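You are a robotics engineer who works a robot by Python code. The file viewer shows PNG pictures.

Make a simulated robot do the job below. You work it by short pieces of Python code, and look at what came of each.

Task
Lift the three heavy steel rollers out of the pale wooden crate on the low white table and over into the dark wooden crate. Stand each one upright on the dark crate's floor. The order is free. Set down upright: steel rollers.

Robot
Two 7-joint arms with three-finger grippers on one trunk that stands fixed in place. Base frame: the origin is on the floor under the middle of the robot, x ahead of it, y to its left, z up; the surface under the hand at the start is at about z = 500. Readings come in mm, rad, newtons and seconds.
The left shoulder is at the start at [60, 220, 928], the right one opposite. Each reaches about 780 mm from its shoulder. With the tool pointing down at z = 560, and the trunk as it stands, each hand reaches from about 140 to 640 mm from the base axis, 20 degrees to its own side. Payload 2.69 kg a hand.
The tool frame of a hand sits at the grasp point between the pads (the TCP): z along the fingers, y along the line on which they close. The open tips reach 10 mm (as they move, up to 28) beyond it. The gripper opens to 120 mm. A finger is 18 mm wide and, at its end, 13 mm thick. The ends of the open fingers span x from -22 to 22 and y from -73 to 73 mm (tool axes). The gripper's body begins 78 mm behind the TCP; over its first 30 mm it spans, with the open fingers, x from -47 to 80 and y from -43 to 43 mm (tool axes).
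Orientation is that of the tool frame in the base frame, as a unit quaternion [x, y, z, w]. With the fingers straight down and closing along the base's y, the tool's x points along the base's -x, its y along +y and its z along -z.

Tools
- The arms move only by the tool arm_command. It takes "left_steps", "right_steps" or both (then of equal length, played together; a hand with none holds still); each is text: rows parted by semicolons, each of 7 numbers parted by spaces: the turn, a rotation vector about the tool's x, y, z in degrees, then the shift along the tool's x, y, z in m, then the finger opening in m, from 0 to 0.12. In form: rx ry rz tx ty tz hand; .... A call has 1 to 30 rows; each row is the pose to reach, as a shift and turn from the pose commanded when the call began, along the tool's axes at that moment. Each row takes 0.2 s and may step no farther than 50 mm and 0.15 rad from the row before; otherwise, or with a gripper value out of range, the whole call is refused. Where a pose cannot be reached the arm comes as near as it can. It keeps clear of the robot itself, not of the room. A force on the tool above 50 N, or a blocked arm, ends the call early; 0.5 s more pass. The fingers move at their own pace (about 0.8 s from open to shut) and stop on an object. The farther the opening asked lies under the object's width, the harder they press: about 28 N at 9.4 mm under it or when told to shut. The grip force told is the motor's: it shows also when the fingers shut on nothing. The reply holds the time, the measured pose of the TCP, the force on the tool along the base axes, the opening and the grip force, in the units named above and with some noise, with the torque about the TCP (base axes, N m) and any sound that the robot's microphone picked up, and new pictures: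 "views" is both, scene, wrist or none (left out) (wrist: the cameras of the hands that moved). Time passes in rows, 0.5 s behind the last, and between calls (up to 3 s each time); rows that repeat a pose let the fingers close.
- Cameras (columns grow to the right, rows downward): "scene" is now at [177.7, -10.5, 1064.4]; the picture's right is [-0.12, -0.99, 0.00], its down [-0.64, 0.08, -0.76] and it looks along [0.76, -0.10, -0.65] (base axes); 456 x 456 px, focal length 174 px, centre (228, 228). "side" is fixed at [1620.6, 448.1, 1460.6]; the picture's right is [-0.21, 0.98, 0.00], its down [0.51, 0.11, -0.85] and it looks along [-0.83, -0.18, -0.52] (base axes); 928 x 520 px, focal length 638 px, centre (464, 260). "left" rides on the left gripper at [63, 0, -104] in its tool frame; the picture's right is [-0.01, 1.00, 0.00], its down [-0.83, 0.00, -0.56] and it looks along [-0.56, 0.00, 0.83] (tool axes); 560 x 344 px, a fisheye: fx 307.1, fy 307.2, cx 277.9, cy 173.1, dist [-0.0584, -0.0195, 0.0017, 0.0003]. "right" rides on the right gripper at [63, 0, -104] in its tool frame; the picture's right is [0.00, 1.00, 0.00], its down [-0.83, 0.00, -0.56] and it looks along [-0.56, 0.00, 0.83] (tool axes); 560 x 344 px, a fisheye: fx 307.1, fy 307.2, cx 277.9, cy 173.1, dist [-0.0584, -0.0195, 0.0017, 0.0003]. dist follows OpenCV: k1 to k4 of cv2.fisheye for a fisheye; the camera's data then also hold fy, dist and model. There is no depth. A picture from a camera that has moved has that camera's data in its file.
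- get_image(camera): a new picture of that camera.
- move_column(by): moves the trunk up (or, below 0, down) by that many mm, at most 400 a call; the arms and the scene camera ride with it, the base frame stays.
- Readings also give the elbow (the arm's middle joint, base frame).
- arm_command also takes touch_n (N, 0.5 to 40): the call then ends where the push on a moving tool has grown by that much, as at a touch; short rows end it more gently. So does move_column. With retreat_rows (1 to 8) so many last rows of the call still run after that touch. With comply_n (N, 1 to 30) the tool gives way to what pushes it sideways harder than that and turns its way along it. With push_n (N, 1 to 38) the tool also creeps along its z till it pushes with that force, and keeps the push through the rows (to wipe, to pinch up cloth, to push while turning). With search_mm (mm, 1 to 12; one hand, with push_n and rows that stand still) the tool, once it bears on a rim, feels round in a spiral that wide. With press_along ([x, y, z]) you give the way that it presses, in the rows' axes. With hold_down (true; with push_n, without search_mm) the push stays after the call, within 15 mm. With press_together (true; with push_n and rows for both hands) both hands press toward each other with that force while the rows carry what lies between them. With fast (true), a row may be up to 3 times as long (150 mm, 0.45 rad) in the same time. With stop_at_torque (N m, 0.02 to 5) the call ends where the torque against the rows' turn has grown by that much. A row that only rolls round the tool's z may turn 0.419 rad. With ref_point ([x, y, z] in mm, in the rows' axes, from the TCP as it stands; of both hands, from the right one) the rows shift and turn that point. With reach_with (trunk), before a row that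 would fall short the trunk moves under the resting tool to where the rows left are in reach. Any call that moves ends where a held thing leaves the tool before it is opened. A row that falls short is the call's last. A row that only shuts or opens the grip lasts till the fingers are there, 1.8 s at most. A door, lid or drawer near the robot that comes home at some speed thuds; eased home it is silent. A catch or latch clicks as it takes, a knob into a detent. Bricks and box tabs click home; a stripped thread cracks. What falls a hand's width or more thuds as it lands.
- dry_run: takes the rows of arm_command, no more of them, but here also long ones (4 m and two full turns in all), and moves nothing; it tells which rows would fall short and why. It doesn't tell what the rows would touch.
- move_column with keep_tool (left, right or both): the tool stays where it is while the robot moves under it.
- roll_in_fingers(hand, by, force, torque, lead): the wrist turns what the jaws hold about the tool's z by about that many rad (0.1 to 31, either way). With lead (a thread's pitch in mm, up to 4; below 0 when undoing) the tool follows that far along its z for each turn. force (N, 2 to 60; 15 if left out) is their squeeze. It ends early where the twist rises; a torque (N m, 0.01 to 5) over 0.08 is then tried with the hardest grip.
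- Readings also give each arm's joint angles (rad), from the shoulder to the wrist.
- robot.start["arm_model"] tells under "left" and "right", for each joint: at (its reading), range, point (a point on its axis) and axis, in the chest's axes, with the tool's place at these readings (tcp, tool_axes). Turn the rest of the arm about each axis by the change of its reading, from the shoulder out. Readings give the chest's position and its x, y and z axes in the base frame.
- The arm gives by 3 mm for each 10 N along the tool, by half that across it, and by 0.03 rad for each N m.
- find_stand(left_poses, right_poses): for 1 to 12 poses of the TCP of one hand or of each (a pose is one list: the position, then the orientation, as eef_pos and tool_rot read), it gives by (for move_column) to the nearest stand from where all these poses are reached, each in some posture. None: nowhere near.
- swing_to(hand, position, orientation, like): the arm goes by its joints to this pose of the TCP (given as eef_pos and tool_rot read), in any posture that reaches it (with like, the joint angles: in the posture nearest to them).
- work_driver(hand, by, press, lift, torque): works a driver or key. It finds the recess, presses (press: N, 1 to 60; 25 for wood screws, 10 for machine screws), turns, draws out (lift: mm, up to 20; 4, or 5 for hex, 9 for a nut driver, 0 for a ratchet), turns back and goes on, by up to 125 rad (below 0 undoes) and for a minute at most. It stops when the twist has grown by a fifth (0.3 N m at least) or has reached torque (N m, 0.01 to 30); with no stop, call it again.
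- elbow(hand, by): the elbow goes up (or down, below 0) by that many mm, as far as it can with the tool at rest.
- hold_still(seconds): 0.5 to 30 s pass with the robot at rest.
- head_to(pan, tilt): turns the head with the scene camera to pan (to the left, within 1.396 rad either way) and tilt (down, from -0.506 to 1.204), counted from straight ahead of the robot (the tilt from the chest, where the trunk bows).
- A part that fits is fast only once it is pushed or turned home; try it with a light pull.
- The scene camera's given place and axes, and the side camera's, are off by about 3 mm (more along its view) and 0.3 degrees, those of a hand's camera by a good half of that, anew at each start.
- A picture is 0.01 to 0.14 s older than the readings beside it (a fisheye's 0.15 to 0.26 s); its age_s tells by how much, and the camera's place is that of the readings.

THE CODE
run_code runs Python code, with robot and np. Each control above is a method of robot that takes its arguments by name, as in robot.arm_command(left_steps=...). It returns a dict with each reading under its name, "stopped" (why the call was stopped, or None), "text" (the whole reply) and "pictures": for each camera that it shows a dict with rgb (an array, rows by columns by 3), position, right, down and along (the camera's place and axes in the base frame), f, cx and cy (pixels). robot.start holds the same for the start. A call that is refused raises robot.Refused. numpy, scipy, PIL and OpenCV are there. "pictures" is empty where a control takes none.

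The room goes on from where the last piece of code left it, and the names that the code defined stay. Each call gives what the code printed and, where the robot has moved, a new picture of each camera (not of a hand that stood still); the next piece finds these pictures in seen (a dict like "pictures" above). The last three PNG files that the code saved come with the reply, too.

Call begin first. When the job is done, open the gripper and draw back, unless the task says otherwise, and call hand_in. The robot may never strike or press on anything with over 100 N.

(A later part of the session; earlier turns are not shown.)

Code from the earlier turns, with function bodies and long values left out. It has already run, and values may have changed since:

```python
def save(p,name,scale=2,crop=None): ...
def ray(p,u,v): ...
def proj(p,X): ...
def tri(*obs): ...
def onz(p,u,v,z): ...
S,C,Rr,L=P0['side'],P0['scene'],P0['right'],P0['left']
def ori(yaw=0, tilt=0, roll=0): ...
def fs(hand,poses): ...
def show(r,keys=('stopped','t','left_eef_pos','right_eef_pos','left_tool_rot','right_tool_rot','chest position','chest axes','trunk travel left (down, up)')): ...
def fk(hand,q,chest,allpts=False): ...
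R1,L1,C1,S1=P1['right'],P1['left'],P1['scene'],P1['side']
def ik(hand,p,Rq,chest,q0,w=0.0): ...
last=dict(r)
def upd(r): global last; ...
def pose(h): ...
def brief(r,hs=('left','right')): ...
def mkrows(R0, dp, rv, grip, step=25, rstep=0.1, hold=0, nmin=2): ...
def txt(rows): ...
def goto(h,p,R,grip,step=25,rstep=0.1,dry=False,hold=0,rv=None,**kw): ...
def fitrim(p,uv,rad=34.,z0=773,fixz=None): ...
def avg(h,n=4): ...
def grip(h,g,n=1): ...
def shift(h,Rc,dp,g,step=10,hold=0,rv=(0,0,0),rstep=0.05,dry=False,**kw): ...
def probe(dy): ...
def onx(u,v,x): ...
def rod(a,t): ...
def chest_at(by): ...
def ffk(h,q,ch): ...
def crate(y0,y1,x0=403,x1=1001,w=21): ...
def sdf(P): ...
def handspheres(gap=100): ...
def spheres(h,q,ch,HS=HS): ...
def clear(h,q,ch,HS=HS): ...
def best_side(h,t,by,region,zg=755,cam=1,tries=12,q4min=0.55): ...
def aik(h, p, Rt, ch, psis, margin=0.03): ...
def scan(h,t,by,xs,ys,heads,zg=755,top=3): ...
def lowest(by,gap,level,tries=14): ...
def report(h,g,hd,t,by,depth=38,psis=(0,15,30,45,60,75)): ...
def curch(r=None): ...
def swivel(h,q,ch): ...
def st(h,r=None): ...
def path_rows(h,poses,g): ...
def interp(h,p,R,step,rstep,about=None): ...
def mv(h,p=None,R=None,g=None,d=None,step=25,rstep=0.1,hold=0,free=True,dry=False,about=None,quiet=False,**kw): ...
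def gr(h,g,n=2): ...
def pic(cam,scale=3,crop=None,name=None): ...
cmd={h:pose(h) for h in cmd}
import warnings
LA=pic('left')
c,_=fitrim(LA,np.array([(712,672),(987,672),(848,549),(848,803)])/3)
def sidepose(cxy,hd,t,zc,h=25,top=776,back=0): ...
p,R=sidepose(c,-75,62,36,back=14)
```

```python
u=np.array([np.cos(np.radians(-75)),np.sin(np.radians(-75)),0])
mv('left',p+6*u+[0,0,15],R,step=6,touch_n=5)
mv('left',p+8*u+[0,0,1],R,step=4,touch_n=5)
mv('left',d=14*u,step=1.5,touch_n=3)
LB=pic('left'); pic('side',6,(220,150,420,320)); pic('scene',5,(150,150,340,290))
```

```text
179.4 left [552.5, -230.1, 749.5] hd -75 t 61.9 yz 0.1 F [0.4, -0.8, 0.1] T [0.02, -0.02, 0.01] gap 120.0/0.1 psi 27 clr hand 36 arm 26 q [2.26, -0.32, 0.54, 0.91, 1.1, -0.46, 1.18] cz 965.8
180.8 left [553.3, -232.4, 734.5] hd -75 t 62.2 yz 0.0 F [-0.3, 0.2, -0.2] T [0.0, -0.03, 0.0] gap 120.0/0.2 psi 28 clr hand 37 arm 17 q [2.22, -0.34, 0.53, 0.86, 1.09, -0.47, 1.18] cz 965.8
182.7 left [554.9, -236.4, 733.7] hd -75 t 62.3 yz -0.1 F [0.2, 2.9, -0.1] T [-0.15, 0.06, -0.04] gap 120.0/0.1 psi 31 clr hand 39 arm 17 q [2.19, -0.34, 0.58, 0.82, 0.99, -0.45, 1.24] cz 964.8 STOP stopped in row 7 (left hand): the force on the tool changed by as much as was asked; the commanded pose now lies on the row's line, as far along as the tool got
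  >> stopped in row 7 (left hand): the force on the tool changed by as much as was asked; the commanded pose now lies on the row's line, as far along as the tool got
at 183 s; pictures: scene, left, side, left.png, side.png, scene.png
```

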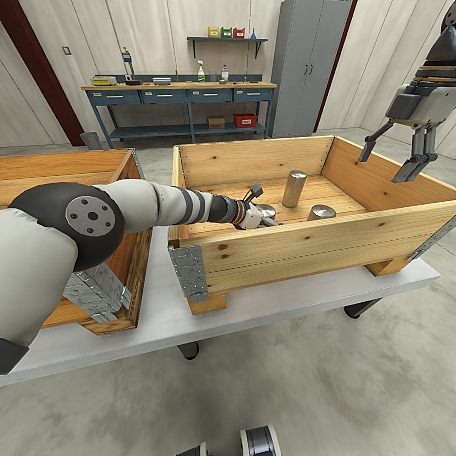

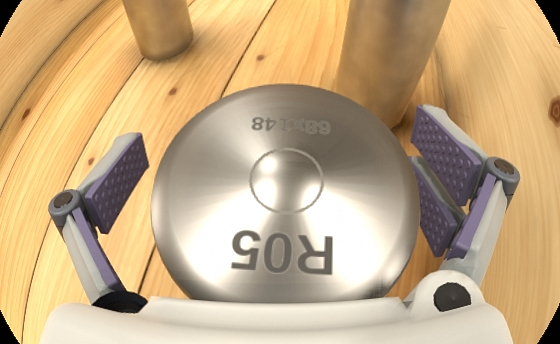

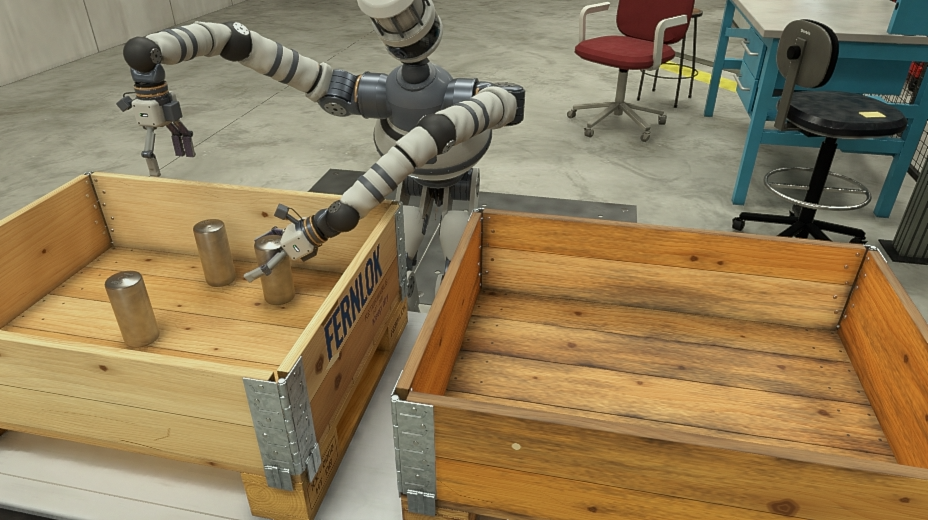

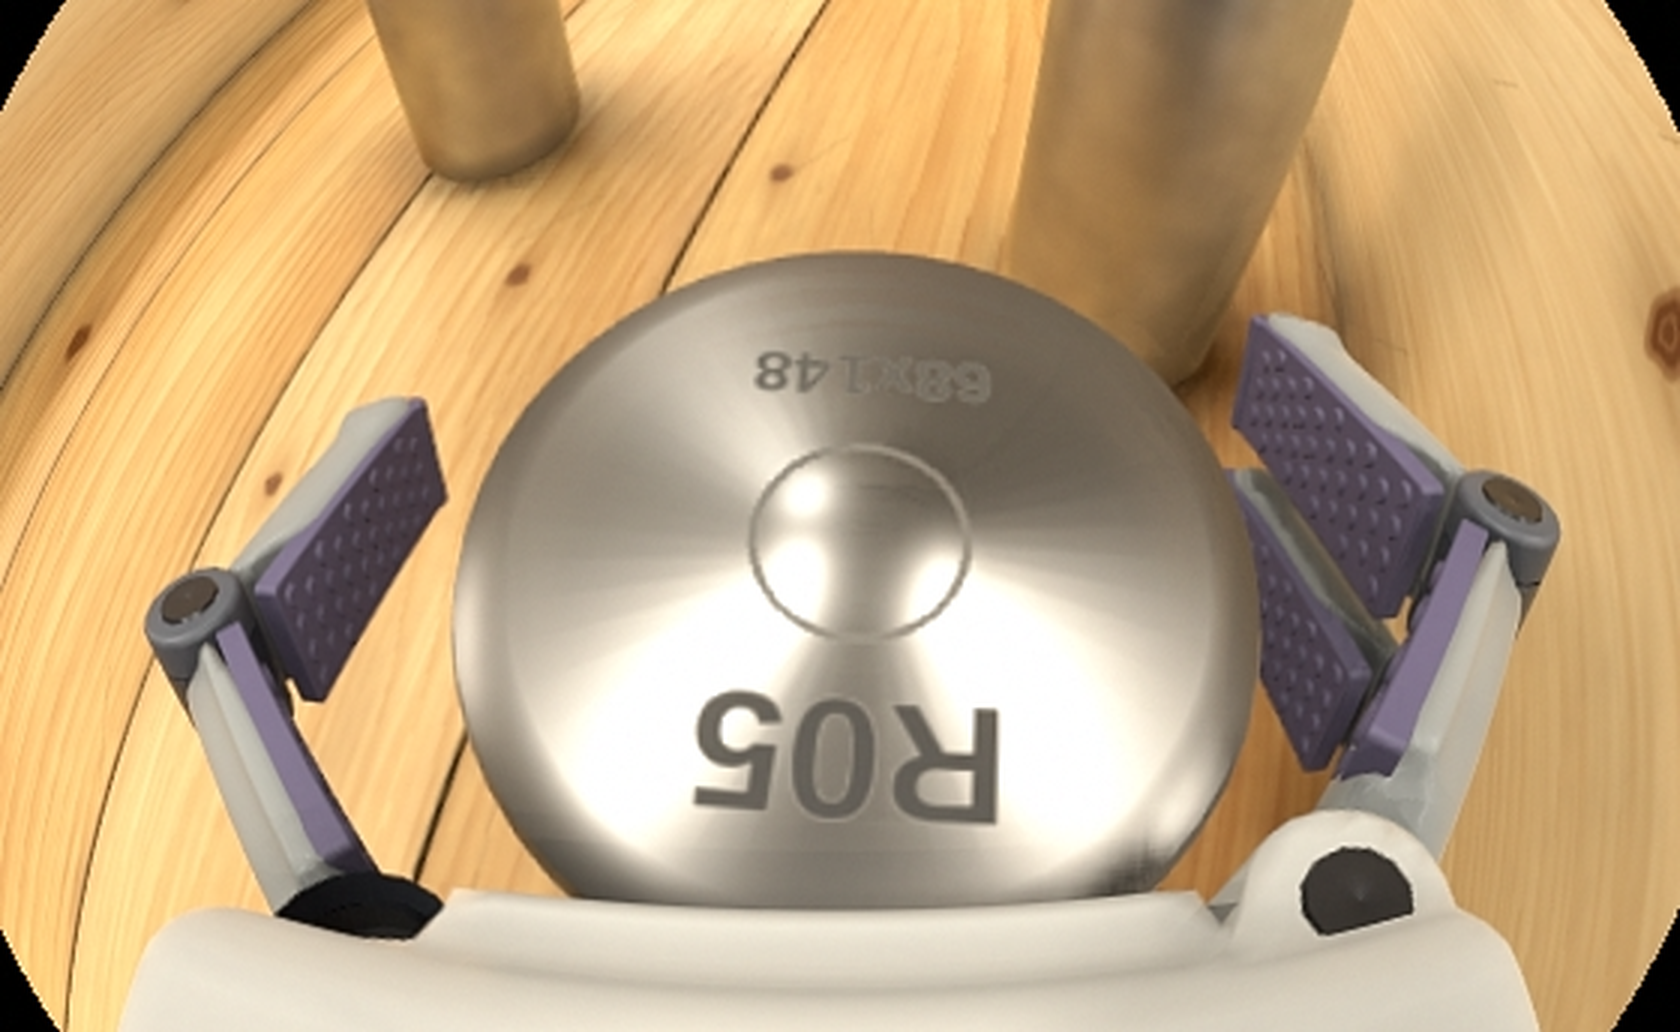

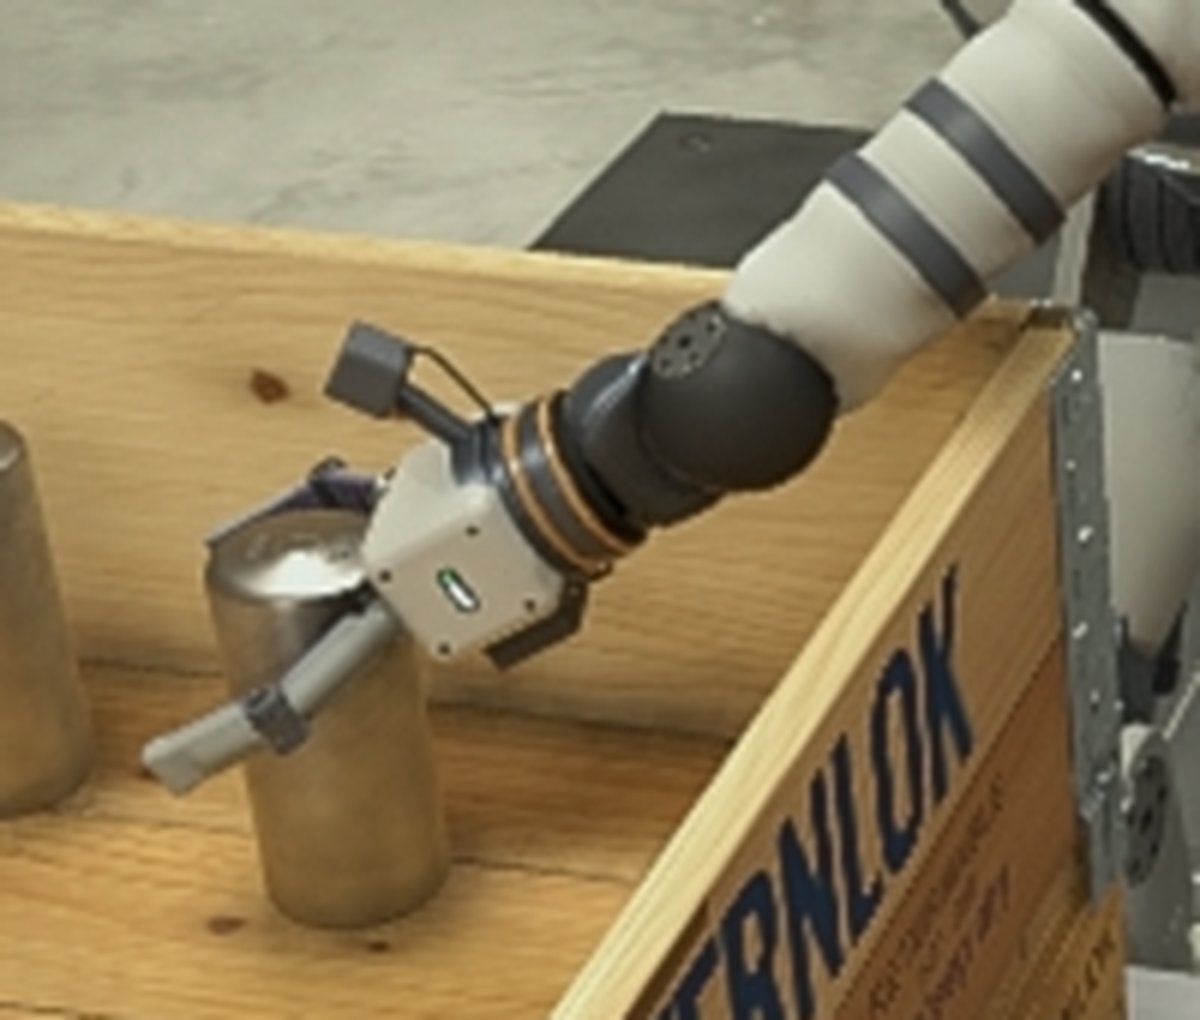

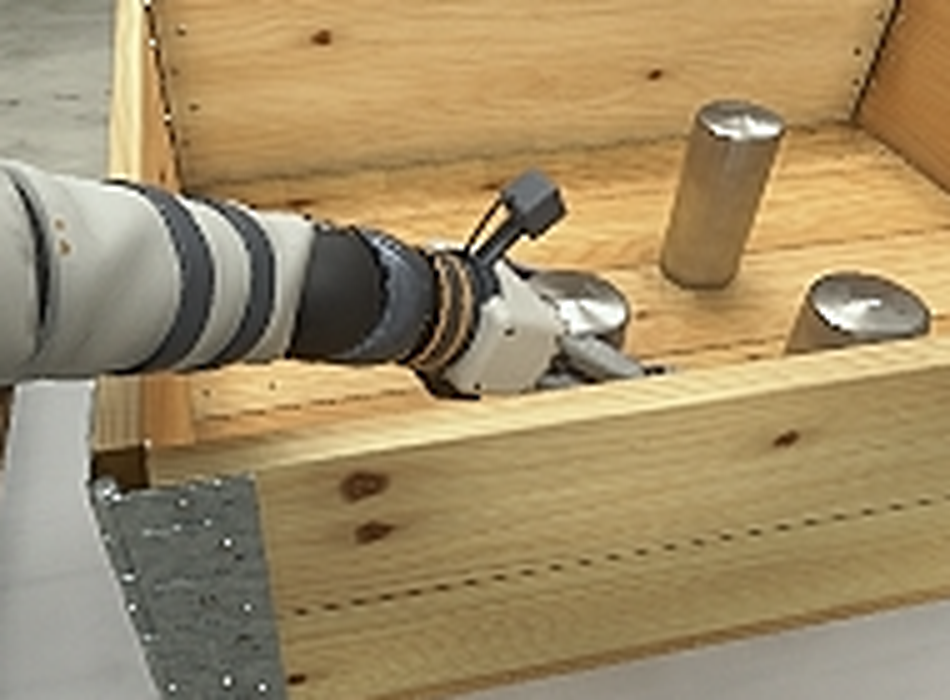

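```python
for g in (0.085,0.072,0.062,0.05,0.03,0.0):
    r=gr('left',g)
    if np.linalg.norm(r['left_contact_force'])>30: break
LC=pic('left'); pic('side',6,(220,150,420,320))
```

```text
183.8 left [553.6, -236.7, 733.4] hd -75 t 62.3 yz -0.1 F [-0.1, -0.4, -0.2] T [0.04, -0.02, 0.02] gap 85.0/0.0 psi 31 clr hand 42 arm 18 q [2.19, -0.33, 0.58, 0.83, 1.0, -0.44, 1.23] cz 964.8
184.8 left [553.6, -236.7, 733.4] hd -75 t 62.3 yz -0.1 F [0.3, -0.1, -0.2] T [-0.01, 0.01, 0.03] gap 72.1/0.1 psi 31 clr hand 42 arm 18 q [2.19, -0.33, 0.58, 0.83, 1.0, -0.44, 1.23] cz 964.8
185.8 left [552.9, -237.5, 735.7] hd -75 t 62.1 yz 0.2 F [-2.8, -0.9, 0.8] T [-0.03, 0.04, 0.09] gap 63.5/4.3 psi 32 clr hand 42 arm 18 q [2.19, -0.33, 0.58, 0.83, 1.0, -0.44, 1.23] cz 964.8
186.8 left [552.5, -239.9, 734.8] hd -75 t 62.8 yz 0.3 F [-5.3, 0.8, -0.1] T [-0.82, 0.35, -0.17] gap 64.1/24.7 psi 32 clr hand 42 arm 17 q [2.19, -0.33, 0.6, 0.83, 1.0, -0.44, 1.22] cz 964.8
187.4 left [552.6, -239.9, 734.8] hd -75 t 62.9 yz 0.3 F [-7.5, 1.8, 2.9] T [-0.36, 0.07, 0.09] gap 64.1/24.5 psi 32 clr hand 41 arm 16 q [2.19, -0.33, 0.6, 0.83, 1.0, -0.44, 1.22] cz 964.8
188.1 left [552.6, -239.9, 734.8] hd -75 t 63.0 yz 0.3 F [-5.9, 0.6, 1.5] T [-0.4, 0.24, -0.1] gap 64.1/24.6 psi 32 clr hand 41 arm 16 q [2.19, -0.33, 0.6, 0.83, 1.0, -0.44, 1.22] cz 964.8
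at 188 s; pictures: scene, left, side, left.png, side.png
```

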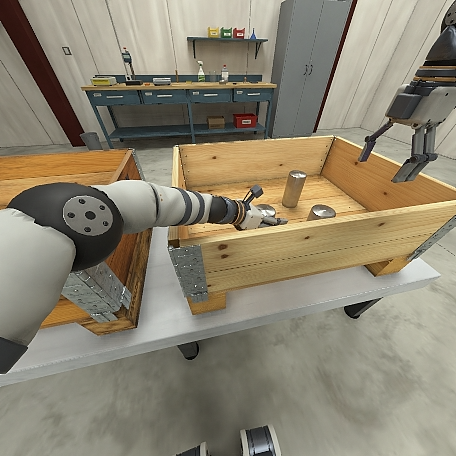

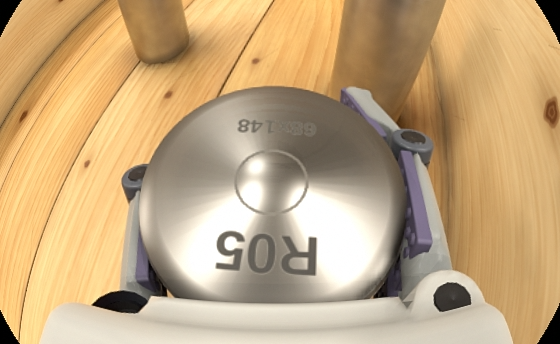

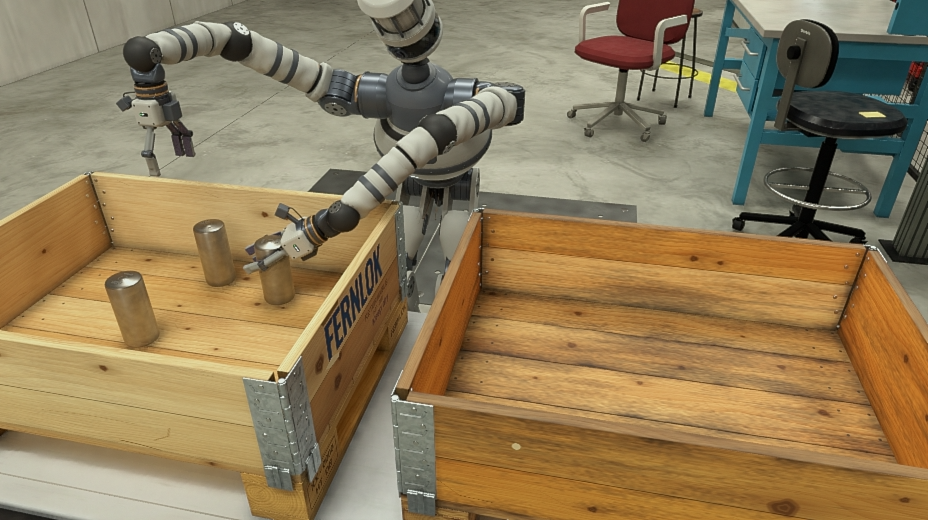

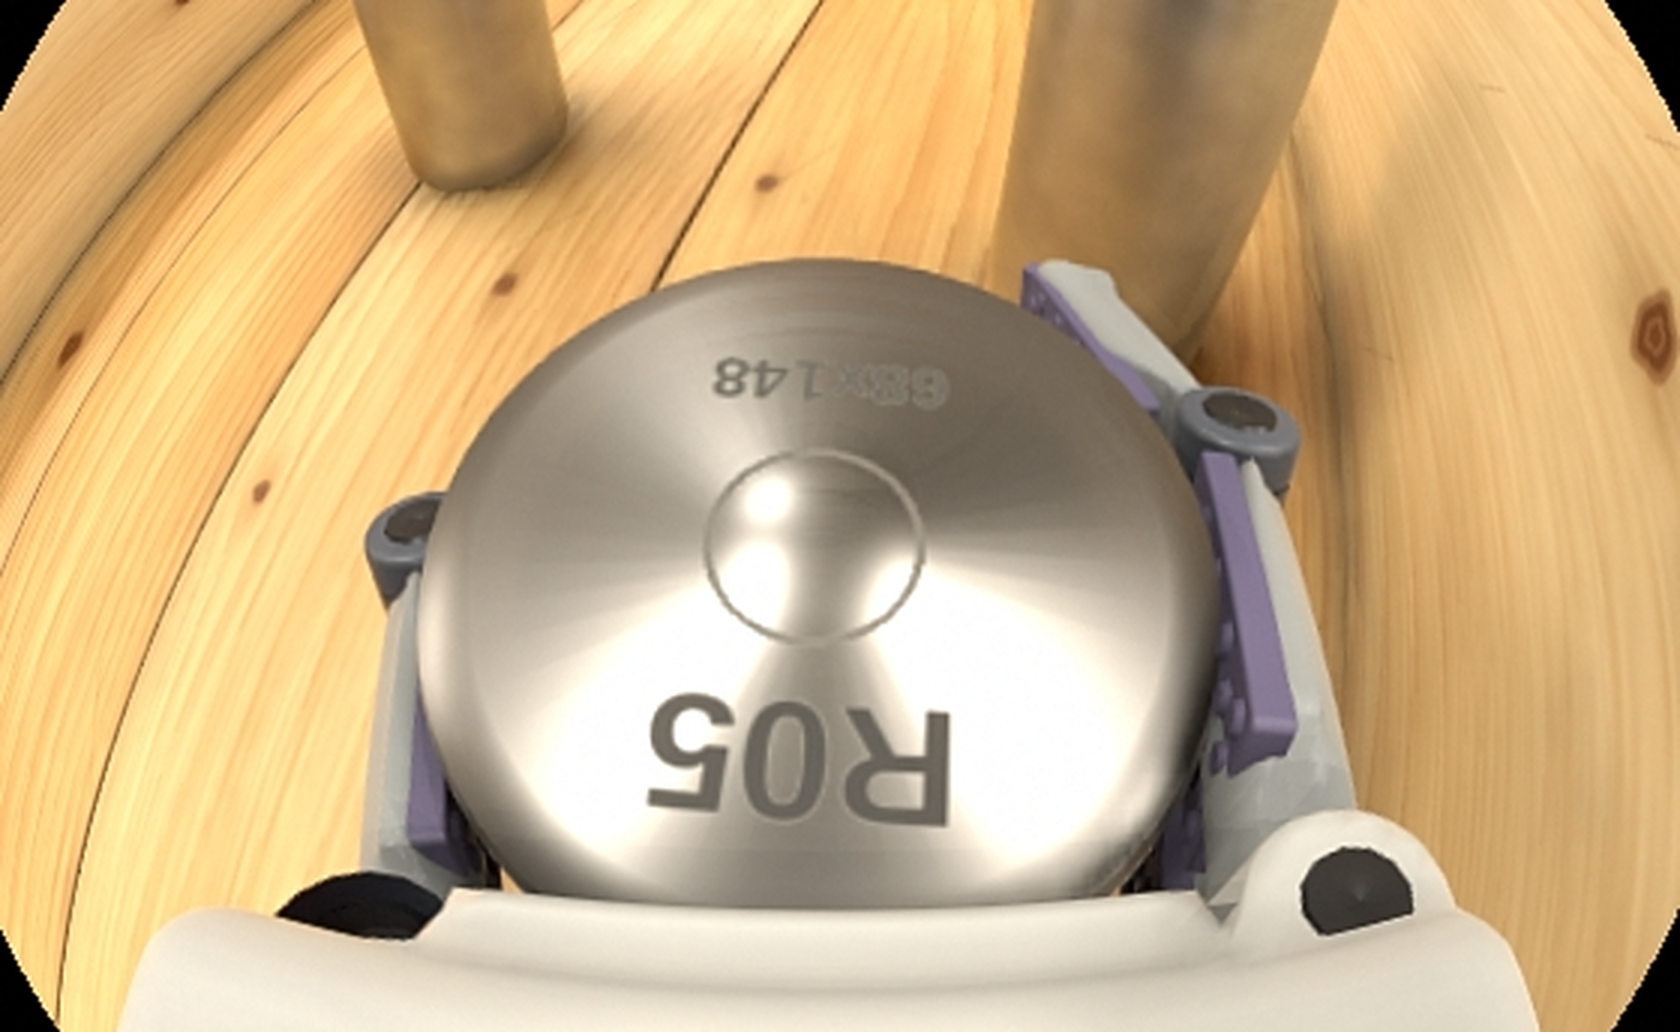

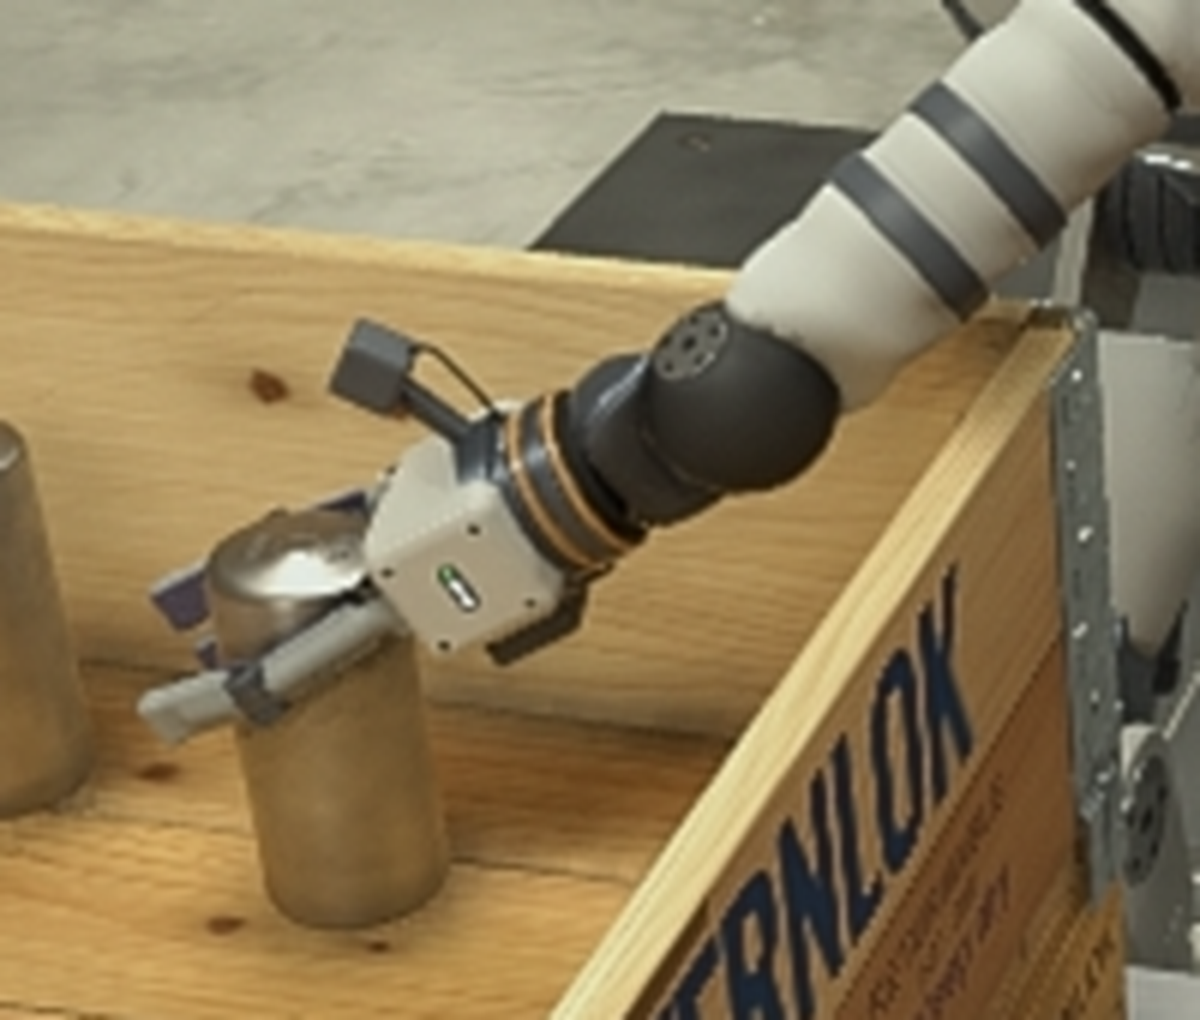

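```python
z0=last['left_eef_pos'][2]
for i in range(10):
    r=mv('left',d=(0,0,2.5),step=1.0,hold=3,free=False)
    if r['stopped'] or r['left_eef_pos'][2]>z0+7: break
LD=pic('left'); pic('side',6,(220,150,420,320))
```

```text
189.7 left [552.7, -239.9, 734.9] hd -75 t 63.0 yz 0.3 F [-4.2, -0.8, -5.4] T [-0.65, 0.07, -0.08] gap 64.1/24.8 psi 33 clr hand 42 arm 16 q [2.19, -0.32, 0.6, 0.84, 1.0, -0.44, 1.21] cz 964.8
191.4 left [552.7, -239.8, 734.9] hd -75 t 62.9 yz 0.3 F [-4.9, -0.4, -7.7] T [-0.46, 0.06, 0.24] gap 64.5/24.3 psi 33 clr hand 42 arm 16 q [2.19, -0.32, 0.6, 0.84, 1.0, -0.44, 1.21] cz 964.8
193.1 left [552.7, -239.9, 734.9] hd -75 t 62.9 yz 0.3 F [-4.5, -0.1, -13.1] T [-0.63, 0.04, -0.08] gap 64.5/24.8 psi 33 clr hand 42 arm 15 q [2.19, -0.32, 0.61, 0.84, 1.0, -0.44, 1.2] cz 963.9
194.8 left [552.9, -238.3, 736.5] hd -75 t 63.1 yz 0.4 F [-3.6, -2.4, -20.4] T [-0.6, 0.07, 0.06] gap 64.6/24.9 psi 34 clr hand 41 arm 15 q [2.19, -0.32, 0.61, 0.85, 1.0, -0.44, 1.2] cz 963.9
196.5 left [552.9, -238.1, 739.5] hd -75 t 63.5 yz 0.7 F [-3.0, -1.9, -22.9] T [-0.89, 0.1, 0.07] gap 63.9/24.5 psi 34 clr hand 40 arm 15 q [2.19, -0.31, 0.61, 0.85, 1.0, -0.44, 1.2] cz 964.3
198.2 left [554.7, -239.5, 742.6] hd -75 t 63.4 yz 0.6 F [-2.1, -2.2, -22.7] T [-0.88, 0.19, 0.07] gap 63.7/23.6 psi 33 clr hand 42 arm 18 q [2.2, -0.32, 0.61, 0.85, 1.0, -0.44, 1.21] cz 964.3
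at 198 s; pictures: scene, left, side, left.png, side.png
```

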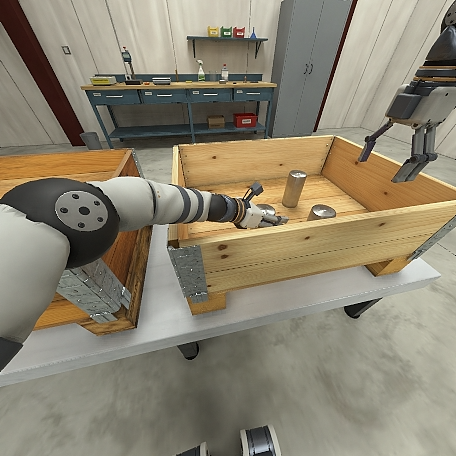

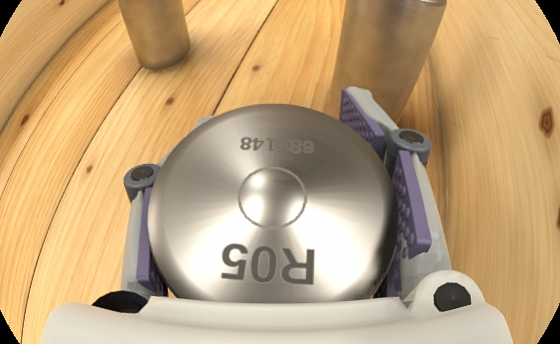

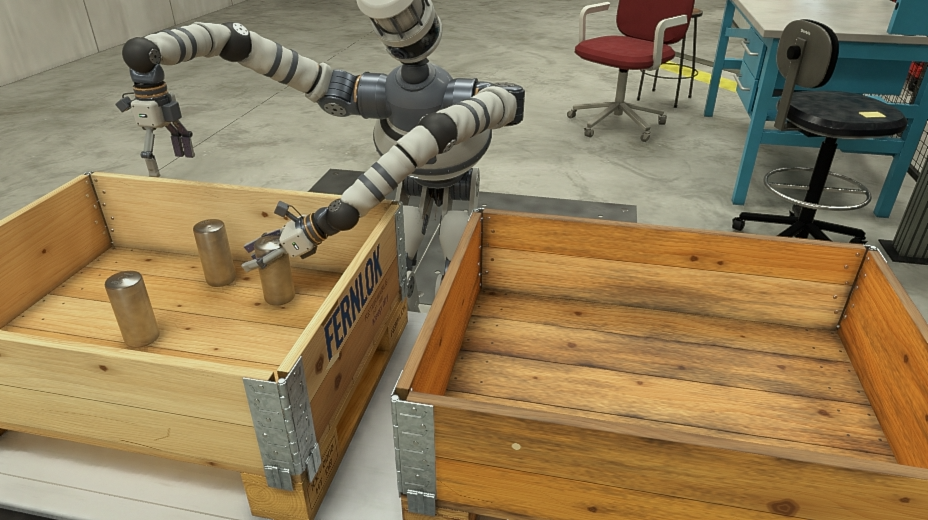

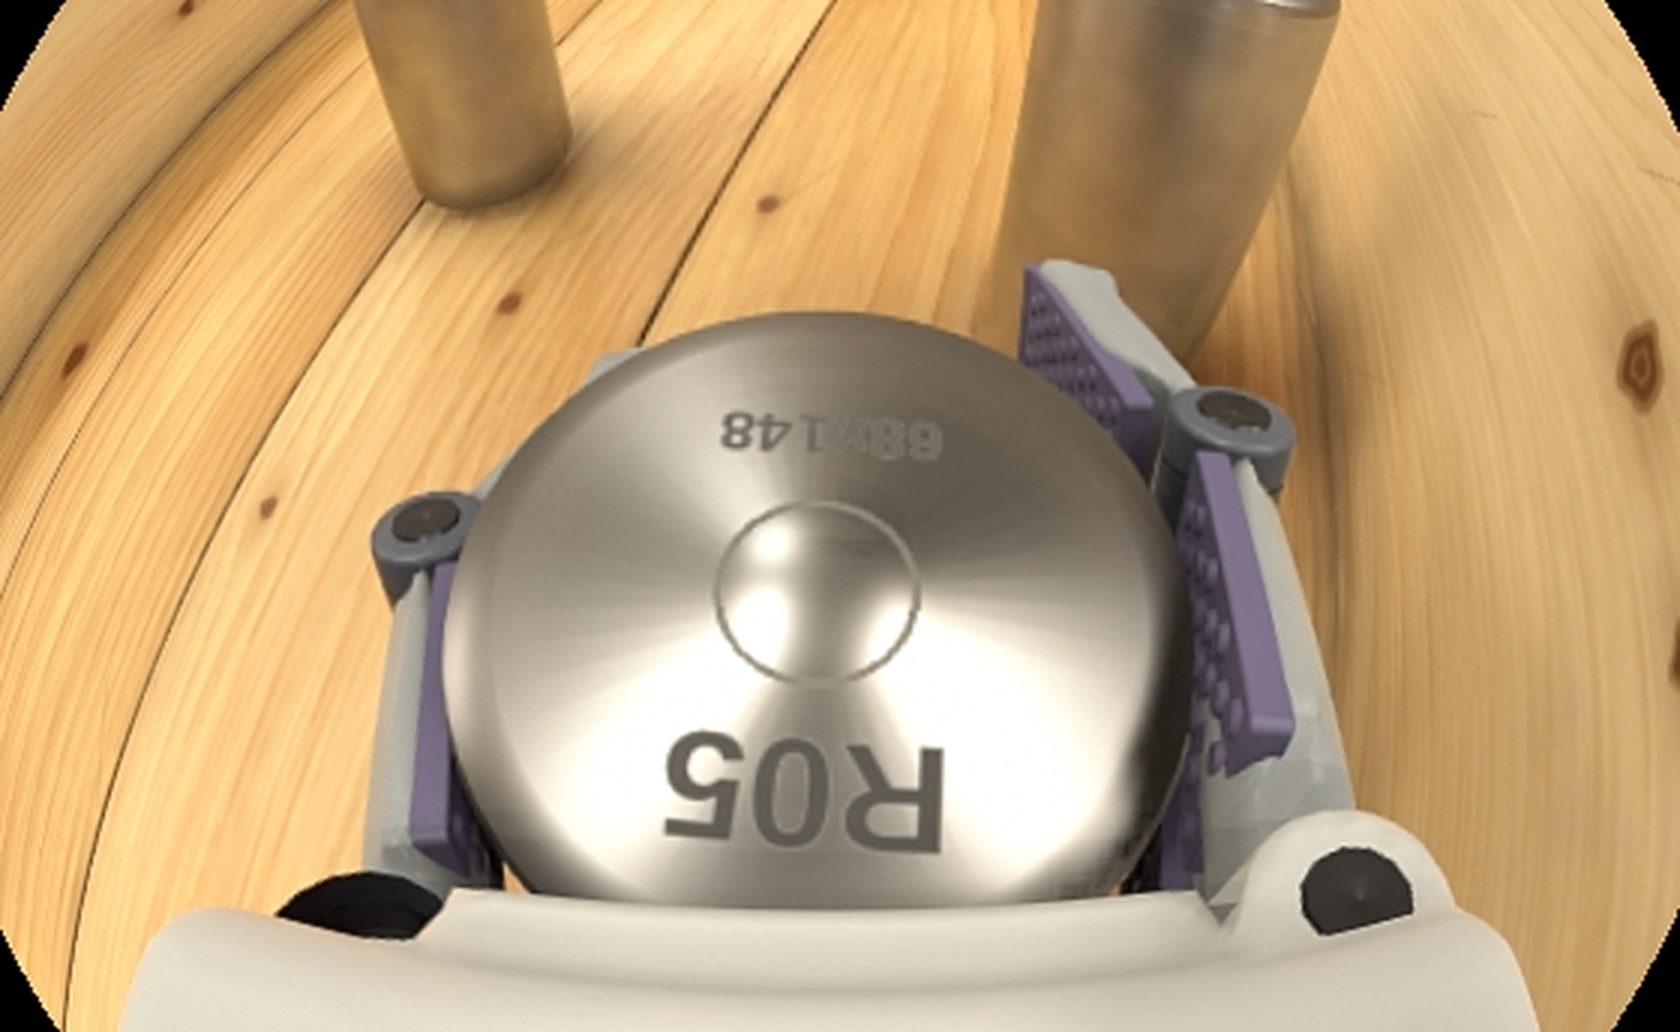

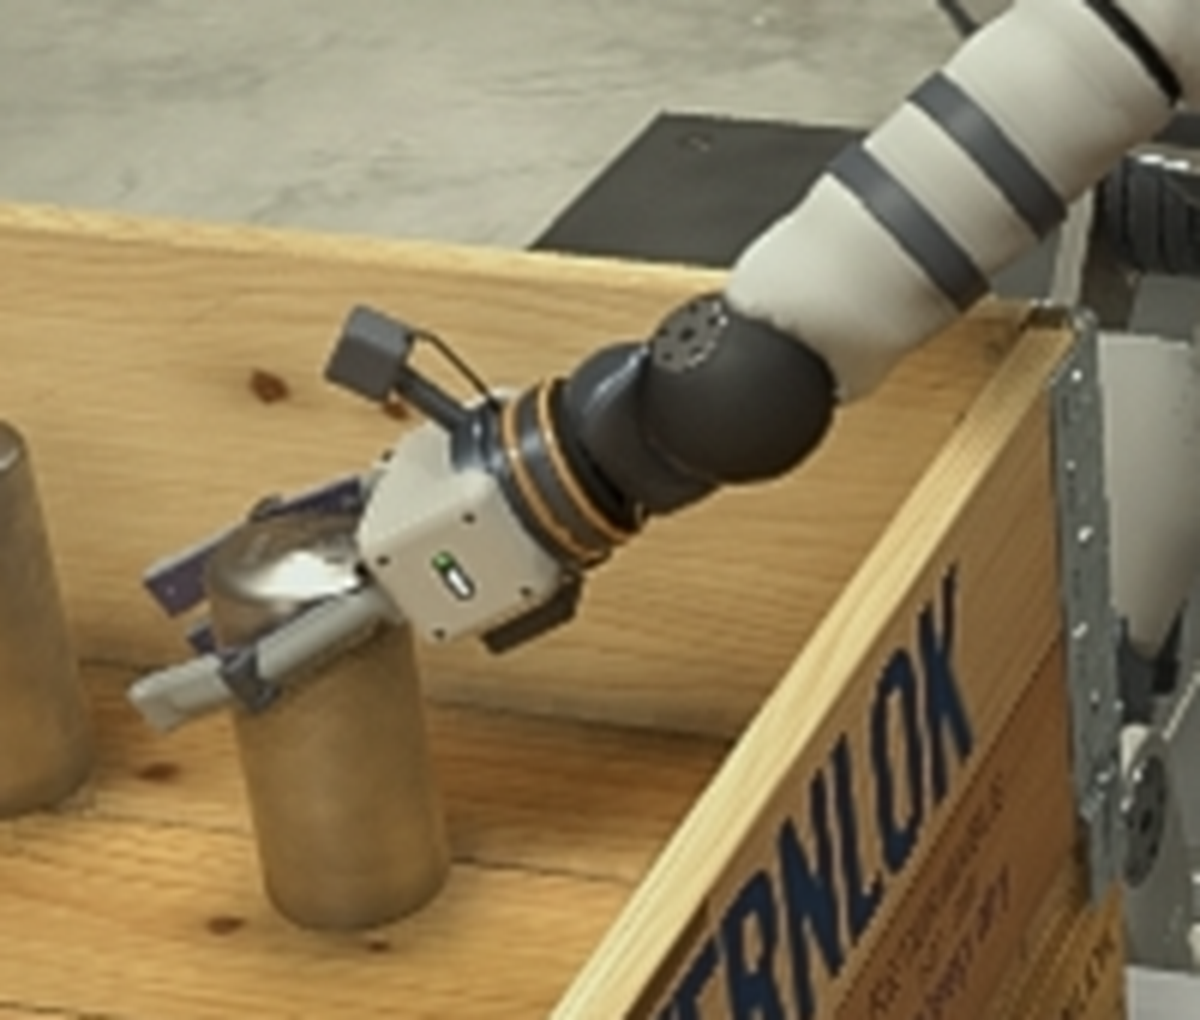

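```python
mv('left',d=(0,0,-8),step=2,hold=1,free=False)
gr('left',0.10); cmd['left']=pose('left')
c=np.array([546.3,-206.5])
p,R=sidepose(c,-75,40,0,h=36)
mv('left',p,R,step=6,rstep=0.05,touch_n=5)
LE=pic('left')
```

```text
199.7 left [554.8, -239.5, 742.7] hd -75 t 63.4 yz 0.6 F [-4.8, -1.5, -2.1] T [-0.67, 0.22, 0.11] gap 63.7/23.8 psi 33 clr hand 44 arm 20 q [2.2, -0.32, 0.61, 0.84, 1.0, -0.44, 1.22] cz 964.2
201.6 left [554.7, -239.6, 742.5] hd -75 t 63.7 yz 0.8 F [0.5, 0.3, -0.1] T [-0.02, -0.01, -0.03] gap 100.5/0.0 psi 33 clr hand 43 arm 18 q [2.19, -0.32, 0.61, 0.84, 1.0, -0.45, 1.22] cz 964.1
205.3 left [546.3, -203.5, 740.3] hd -73 t 38.6 yz -1.0 F [-0.8, 0.1, 0.2] T [0.01, 0.03, 0.01] gap 100.5/0.0 psi 47 clr hand 41 arm 73 q [2.25, -0.3, 0.88, 0.78, -0.46, -0.63, 2.45] cz 965.2
at 205 s; pictures: scene, left, side, left.png
```

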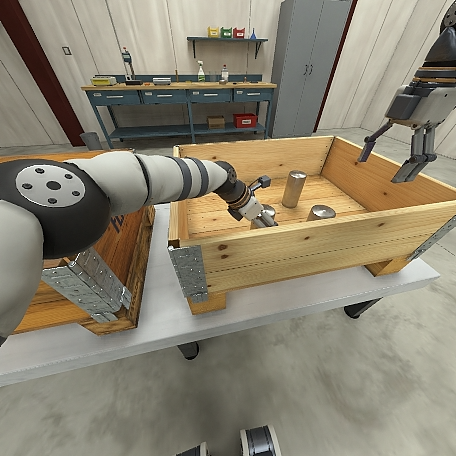

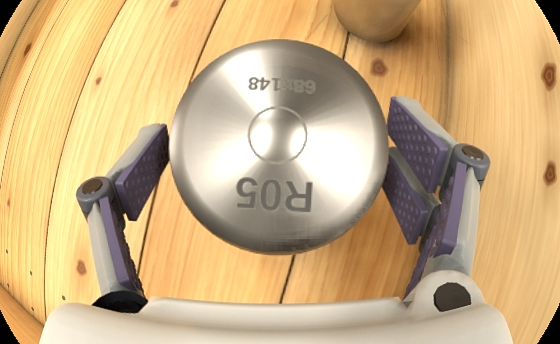

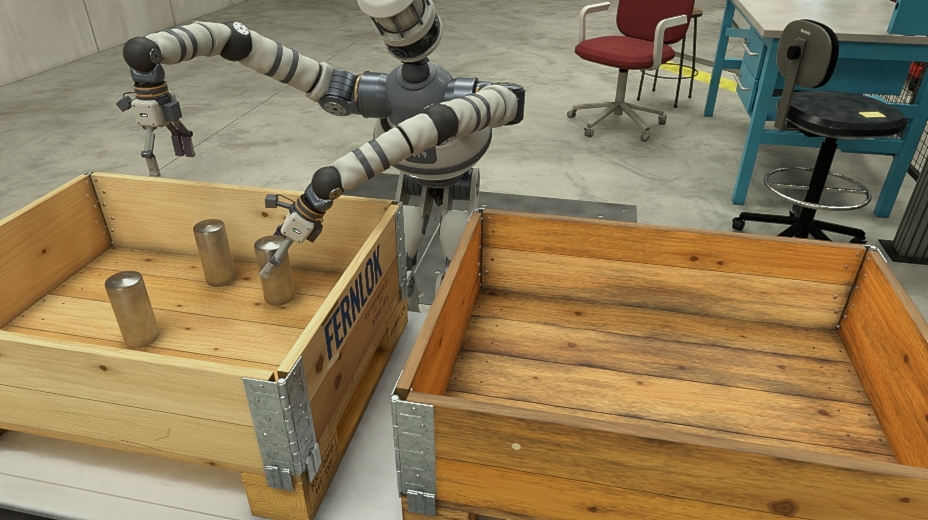

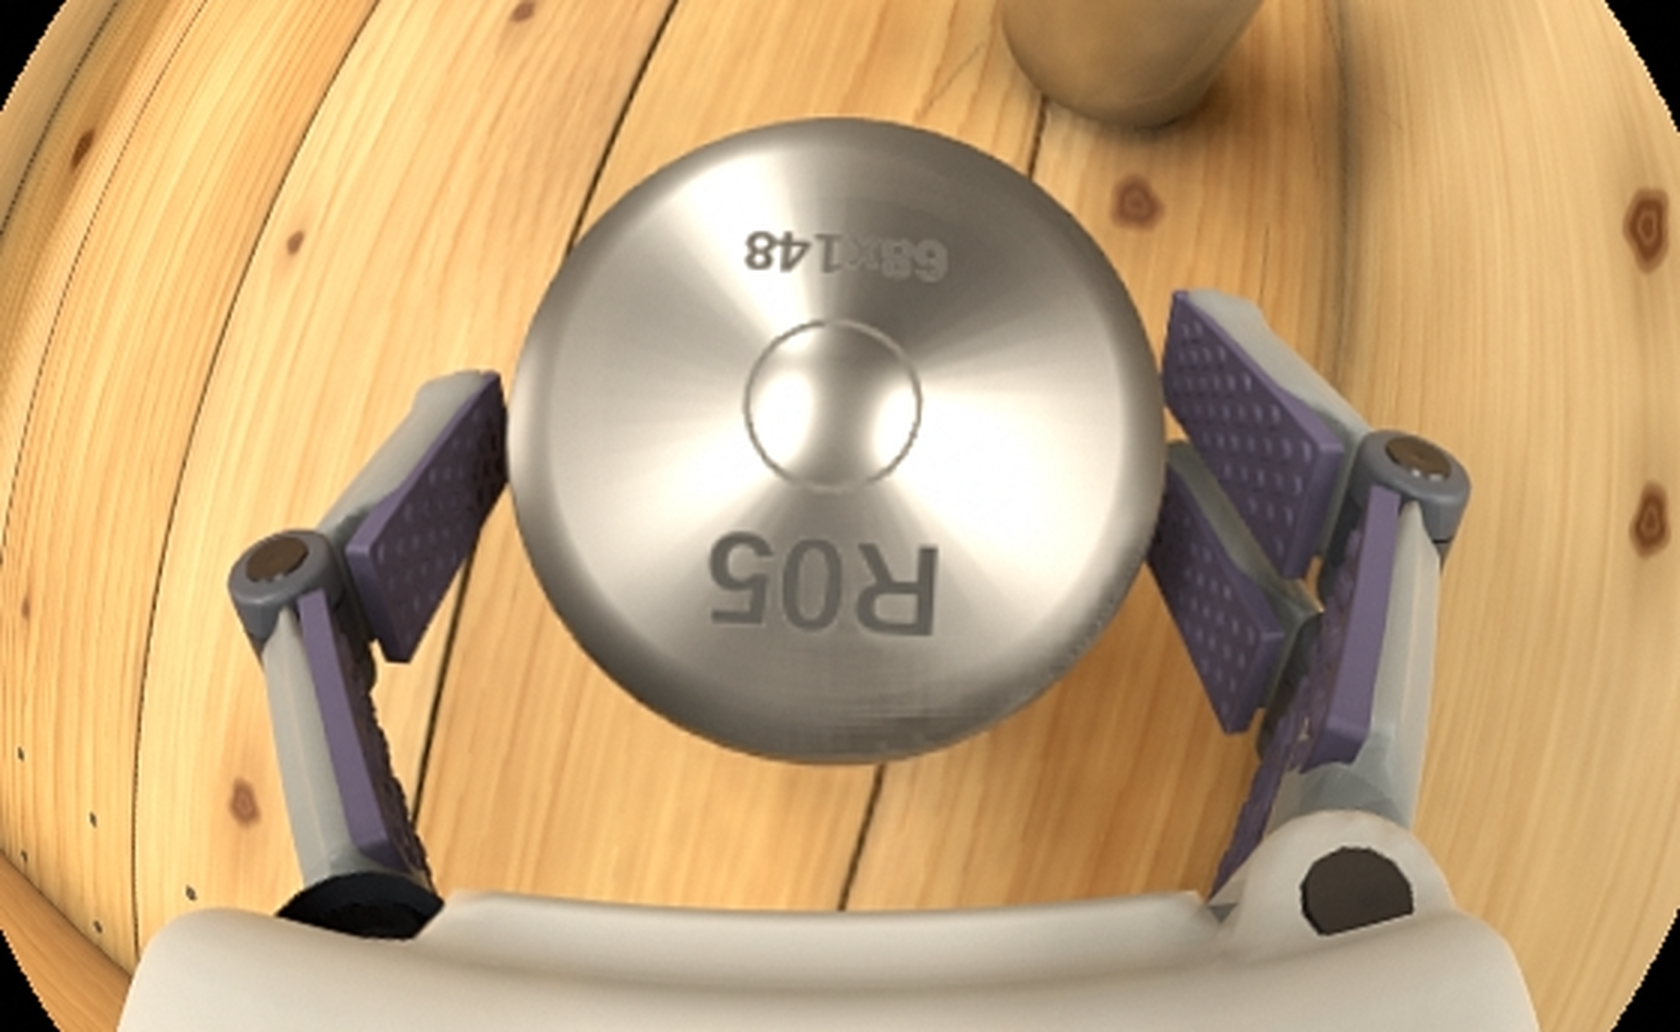

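```python
c,_=fitrim(LE,np.array([(507,440),(1166,440),(836,117),(836,766)])/3);print(c)
p,R=sidepose(c,-75,40,2,h=42)
mv('left',p,R,step=3,hold=1)
gr('left',0.0)
mv('left',d=(0,0,8),step=2,hold=1,free=False)
dd=np.array([533,-158])-c[:2]
for i in range(4):
    mv('left',d=np.r_[dd/4*1.06,0.5],step=2.5,hold=1,free=False)
pic('side',6,(220,150,420,320))
```

```text
[ 546.3 -205.7  771.6]
206.5 left [546.7, -205.4, 733.4] hd -74 t 38.8 yz -0.4 F [-0.1, 0.6, -0.6] T [-0.04, -0.01, -0.02] gap 100.5/0.0 psi 48 clr hand 42 arm 68 q [2.22, -0.3, 0.89, 0.75, -0.46, -0.64, 2.43] cz 965.2
207.9 left [546.0, -205.3, 733.7] hd -74 t 39.1 yz -0.3 F [-1.8, 0.3, 2.7] T [0.0, 0.24, -0.02] gap 67.8/27.4 psi 48 clr hand 52 arm 67 q [2.22, -0.3, 0.89, 0.76, -0.46, -0.64, 2.43] cz 965.2
209.4 left [546.2, -205.4, 733.9] hd -75 t 38.8 yz 0.0 F [-1.0, 1.7, -18.1] T [-0.07, 0.34, 0.14] gap 67.8/27.5 psi 48 clr hand 53 arm 67 q [2.22, -0.3, 0.89, 0.76, -0.45, -0.64, 2.44] cz 963.1
211.4 left [543.1, -196.4, 734.8] hd -75 t 39.2 yz 0.2 F [0.8, -4.7, -20.3] T [-0.17, 0.48, 0.15] gap 67.3/26.8 psi 47 clr hand 50 arm 66 q [2.26, -0.25, 0.88, 0.86, -0.45, -0.59, 2.44] cz 963.2
213.3 left [539.7, -183.6, 735.2] hd -75 t 39.3 yz 0.1 F [0.9, -5.6, -19.5] T [-0.3, 0.35, 0.16] gap 67.3/26.3 psi 46 clr hand 46 arm 66 q [2.29, -0.2, 0.88, 0.96, -0.44, -0.54, 2.44] cz 964.6
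215.3 left [535.3, -170.3, 735.3] hd -75 t 39.1 yz 0.0 F [1.0, -5.8, -18.8] T [-0.27, 0.31, 0.15] gap 67.3/26.6 psi 46 clr hand 42 arm 62 q [2.32, -0.16, 0.87, 1.05, -0.44, -0.51, 2.44] cz 964.6
217.3 left [532.1, -158.0, 738.0] hd -75 t 39.1 yz 0.1 F [1.6, -5.6, -19.6] T [-0.21, 0.3, 0.08] gap 67.3/26.5 psi 45 clr hand 39 arm 57 q [2.35, -0.11, 0.86, 1.12, -0.44, -0.48, 2.44] cz 964.6
at 217 s; pictures: scene, left, side, side.png
```

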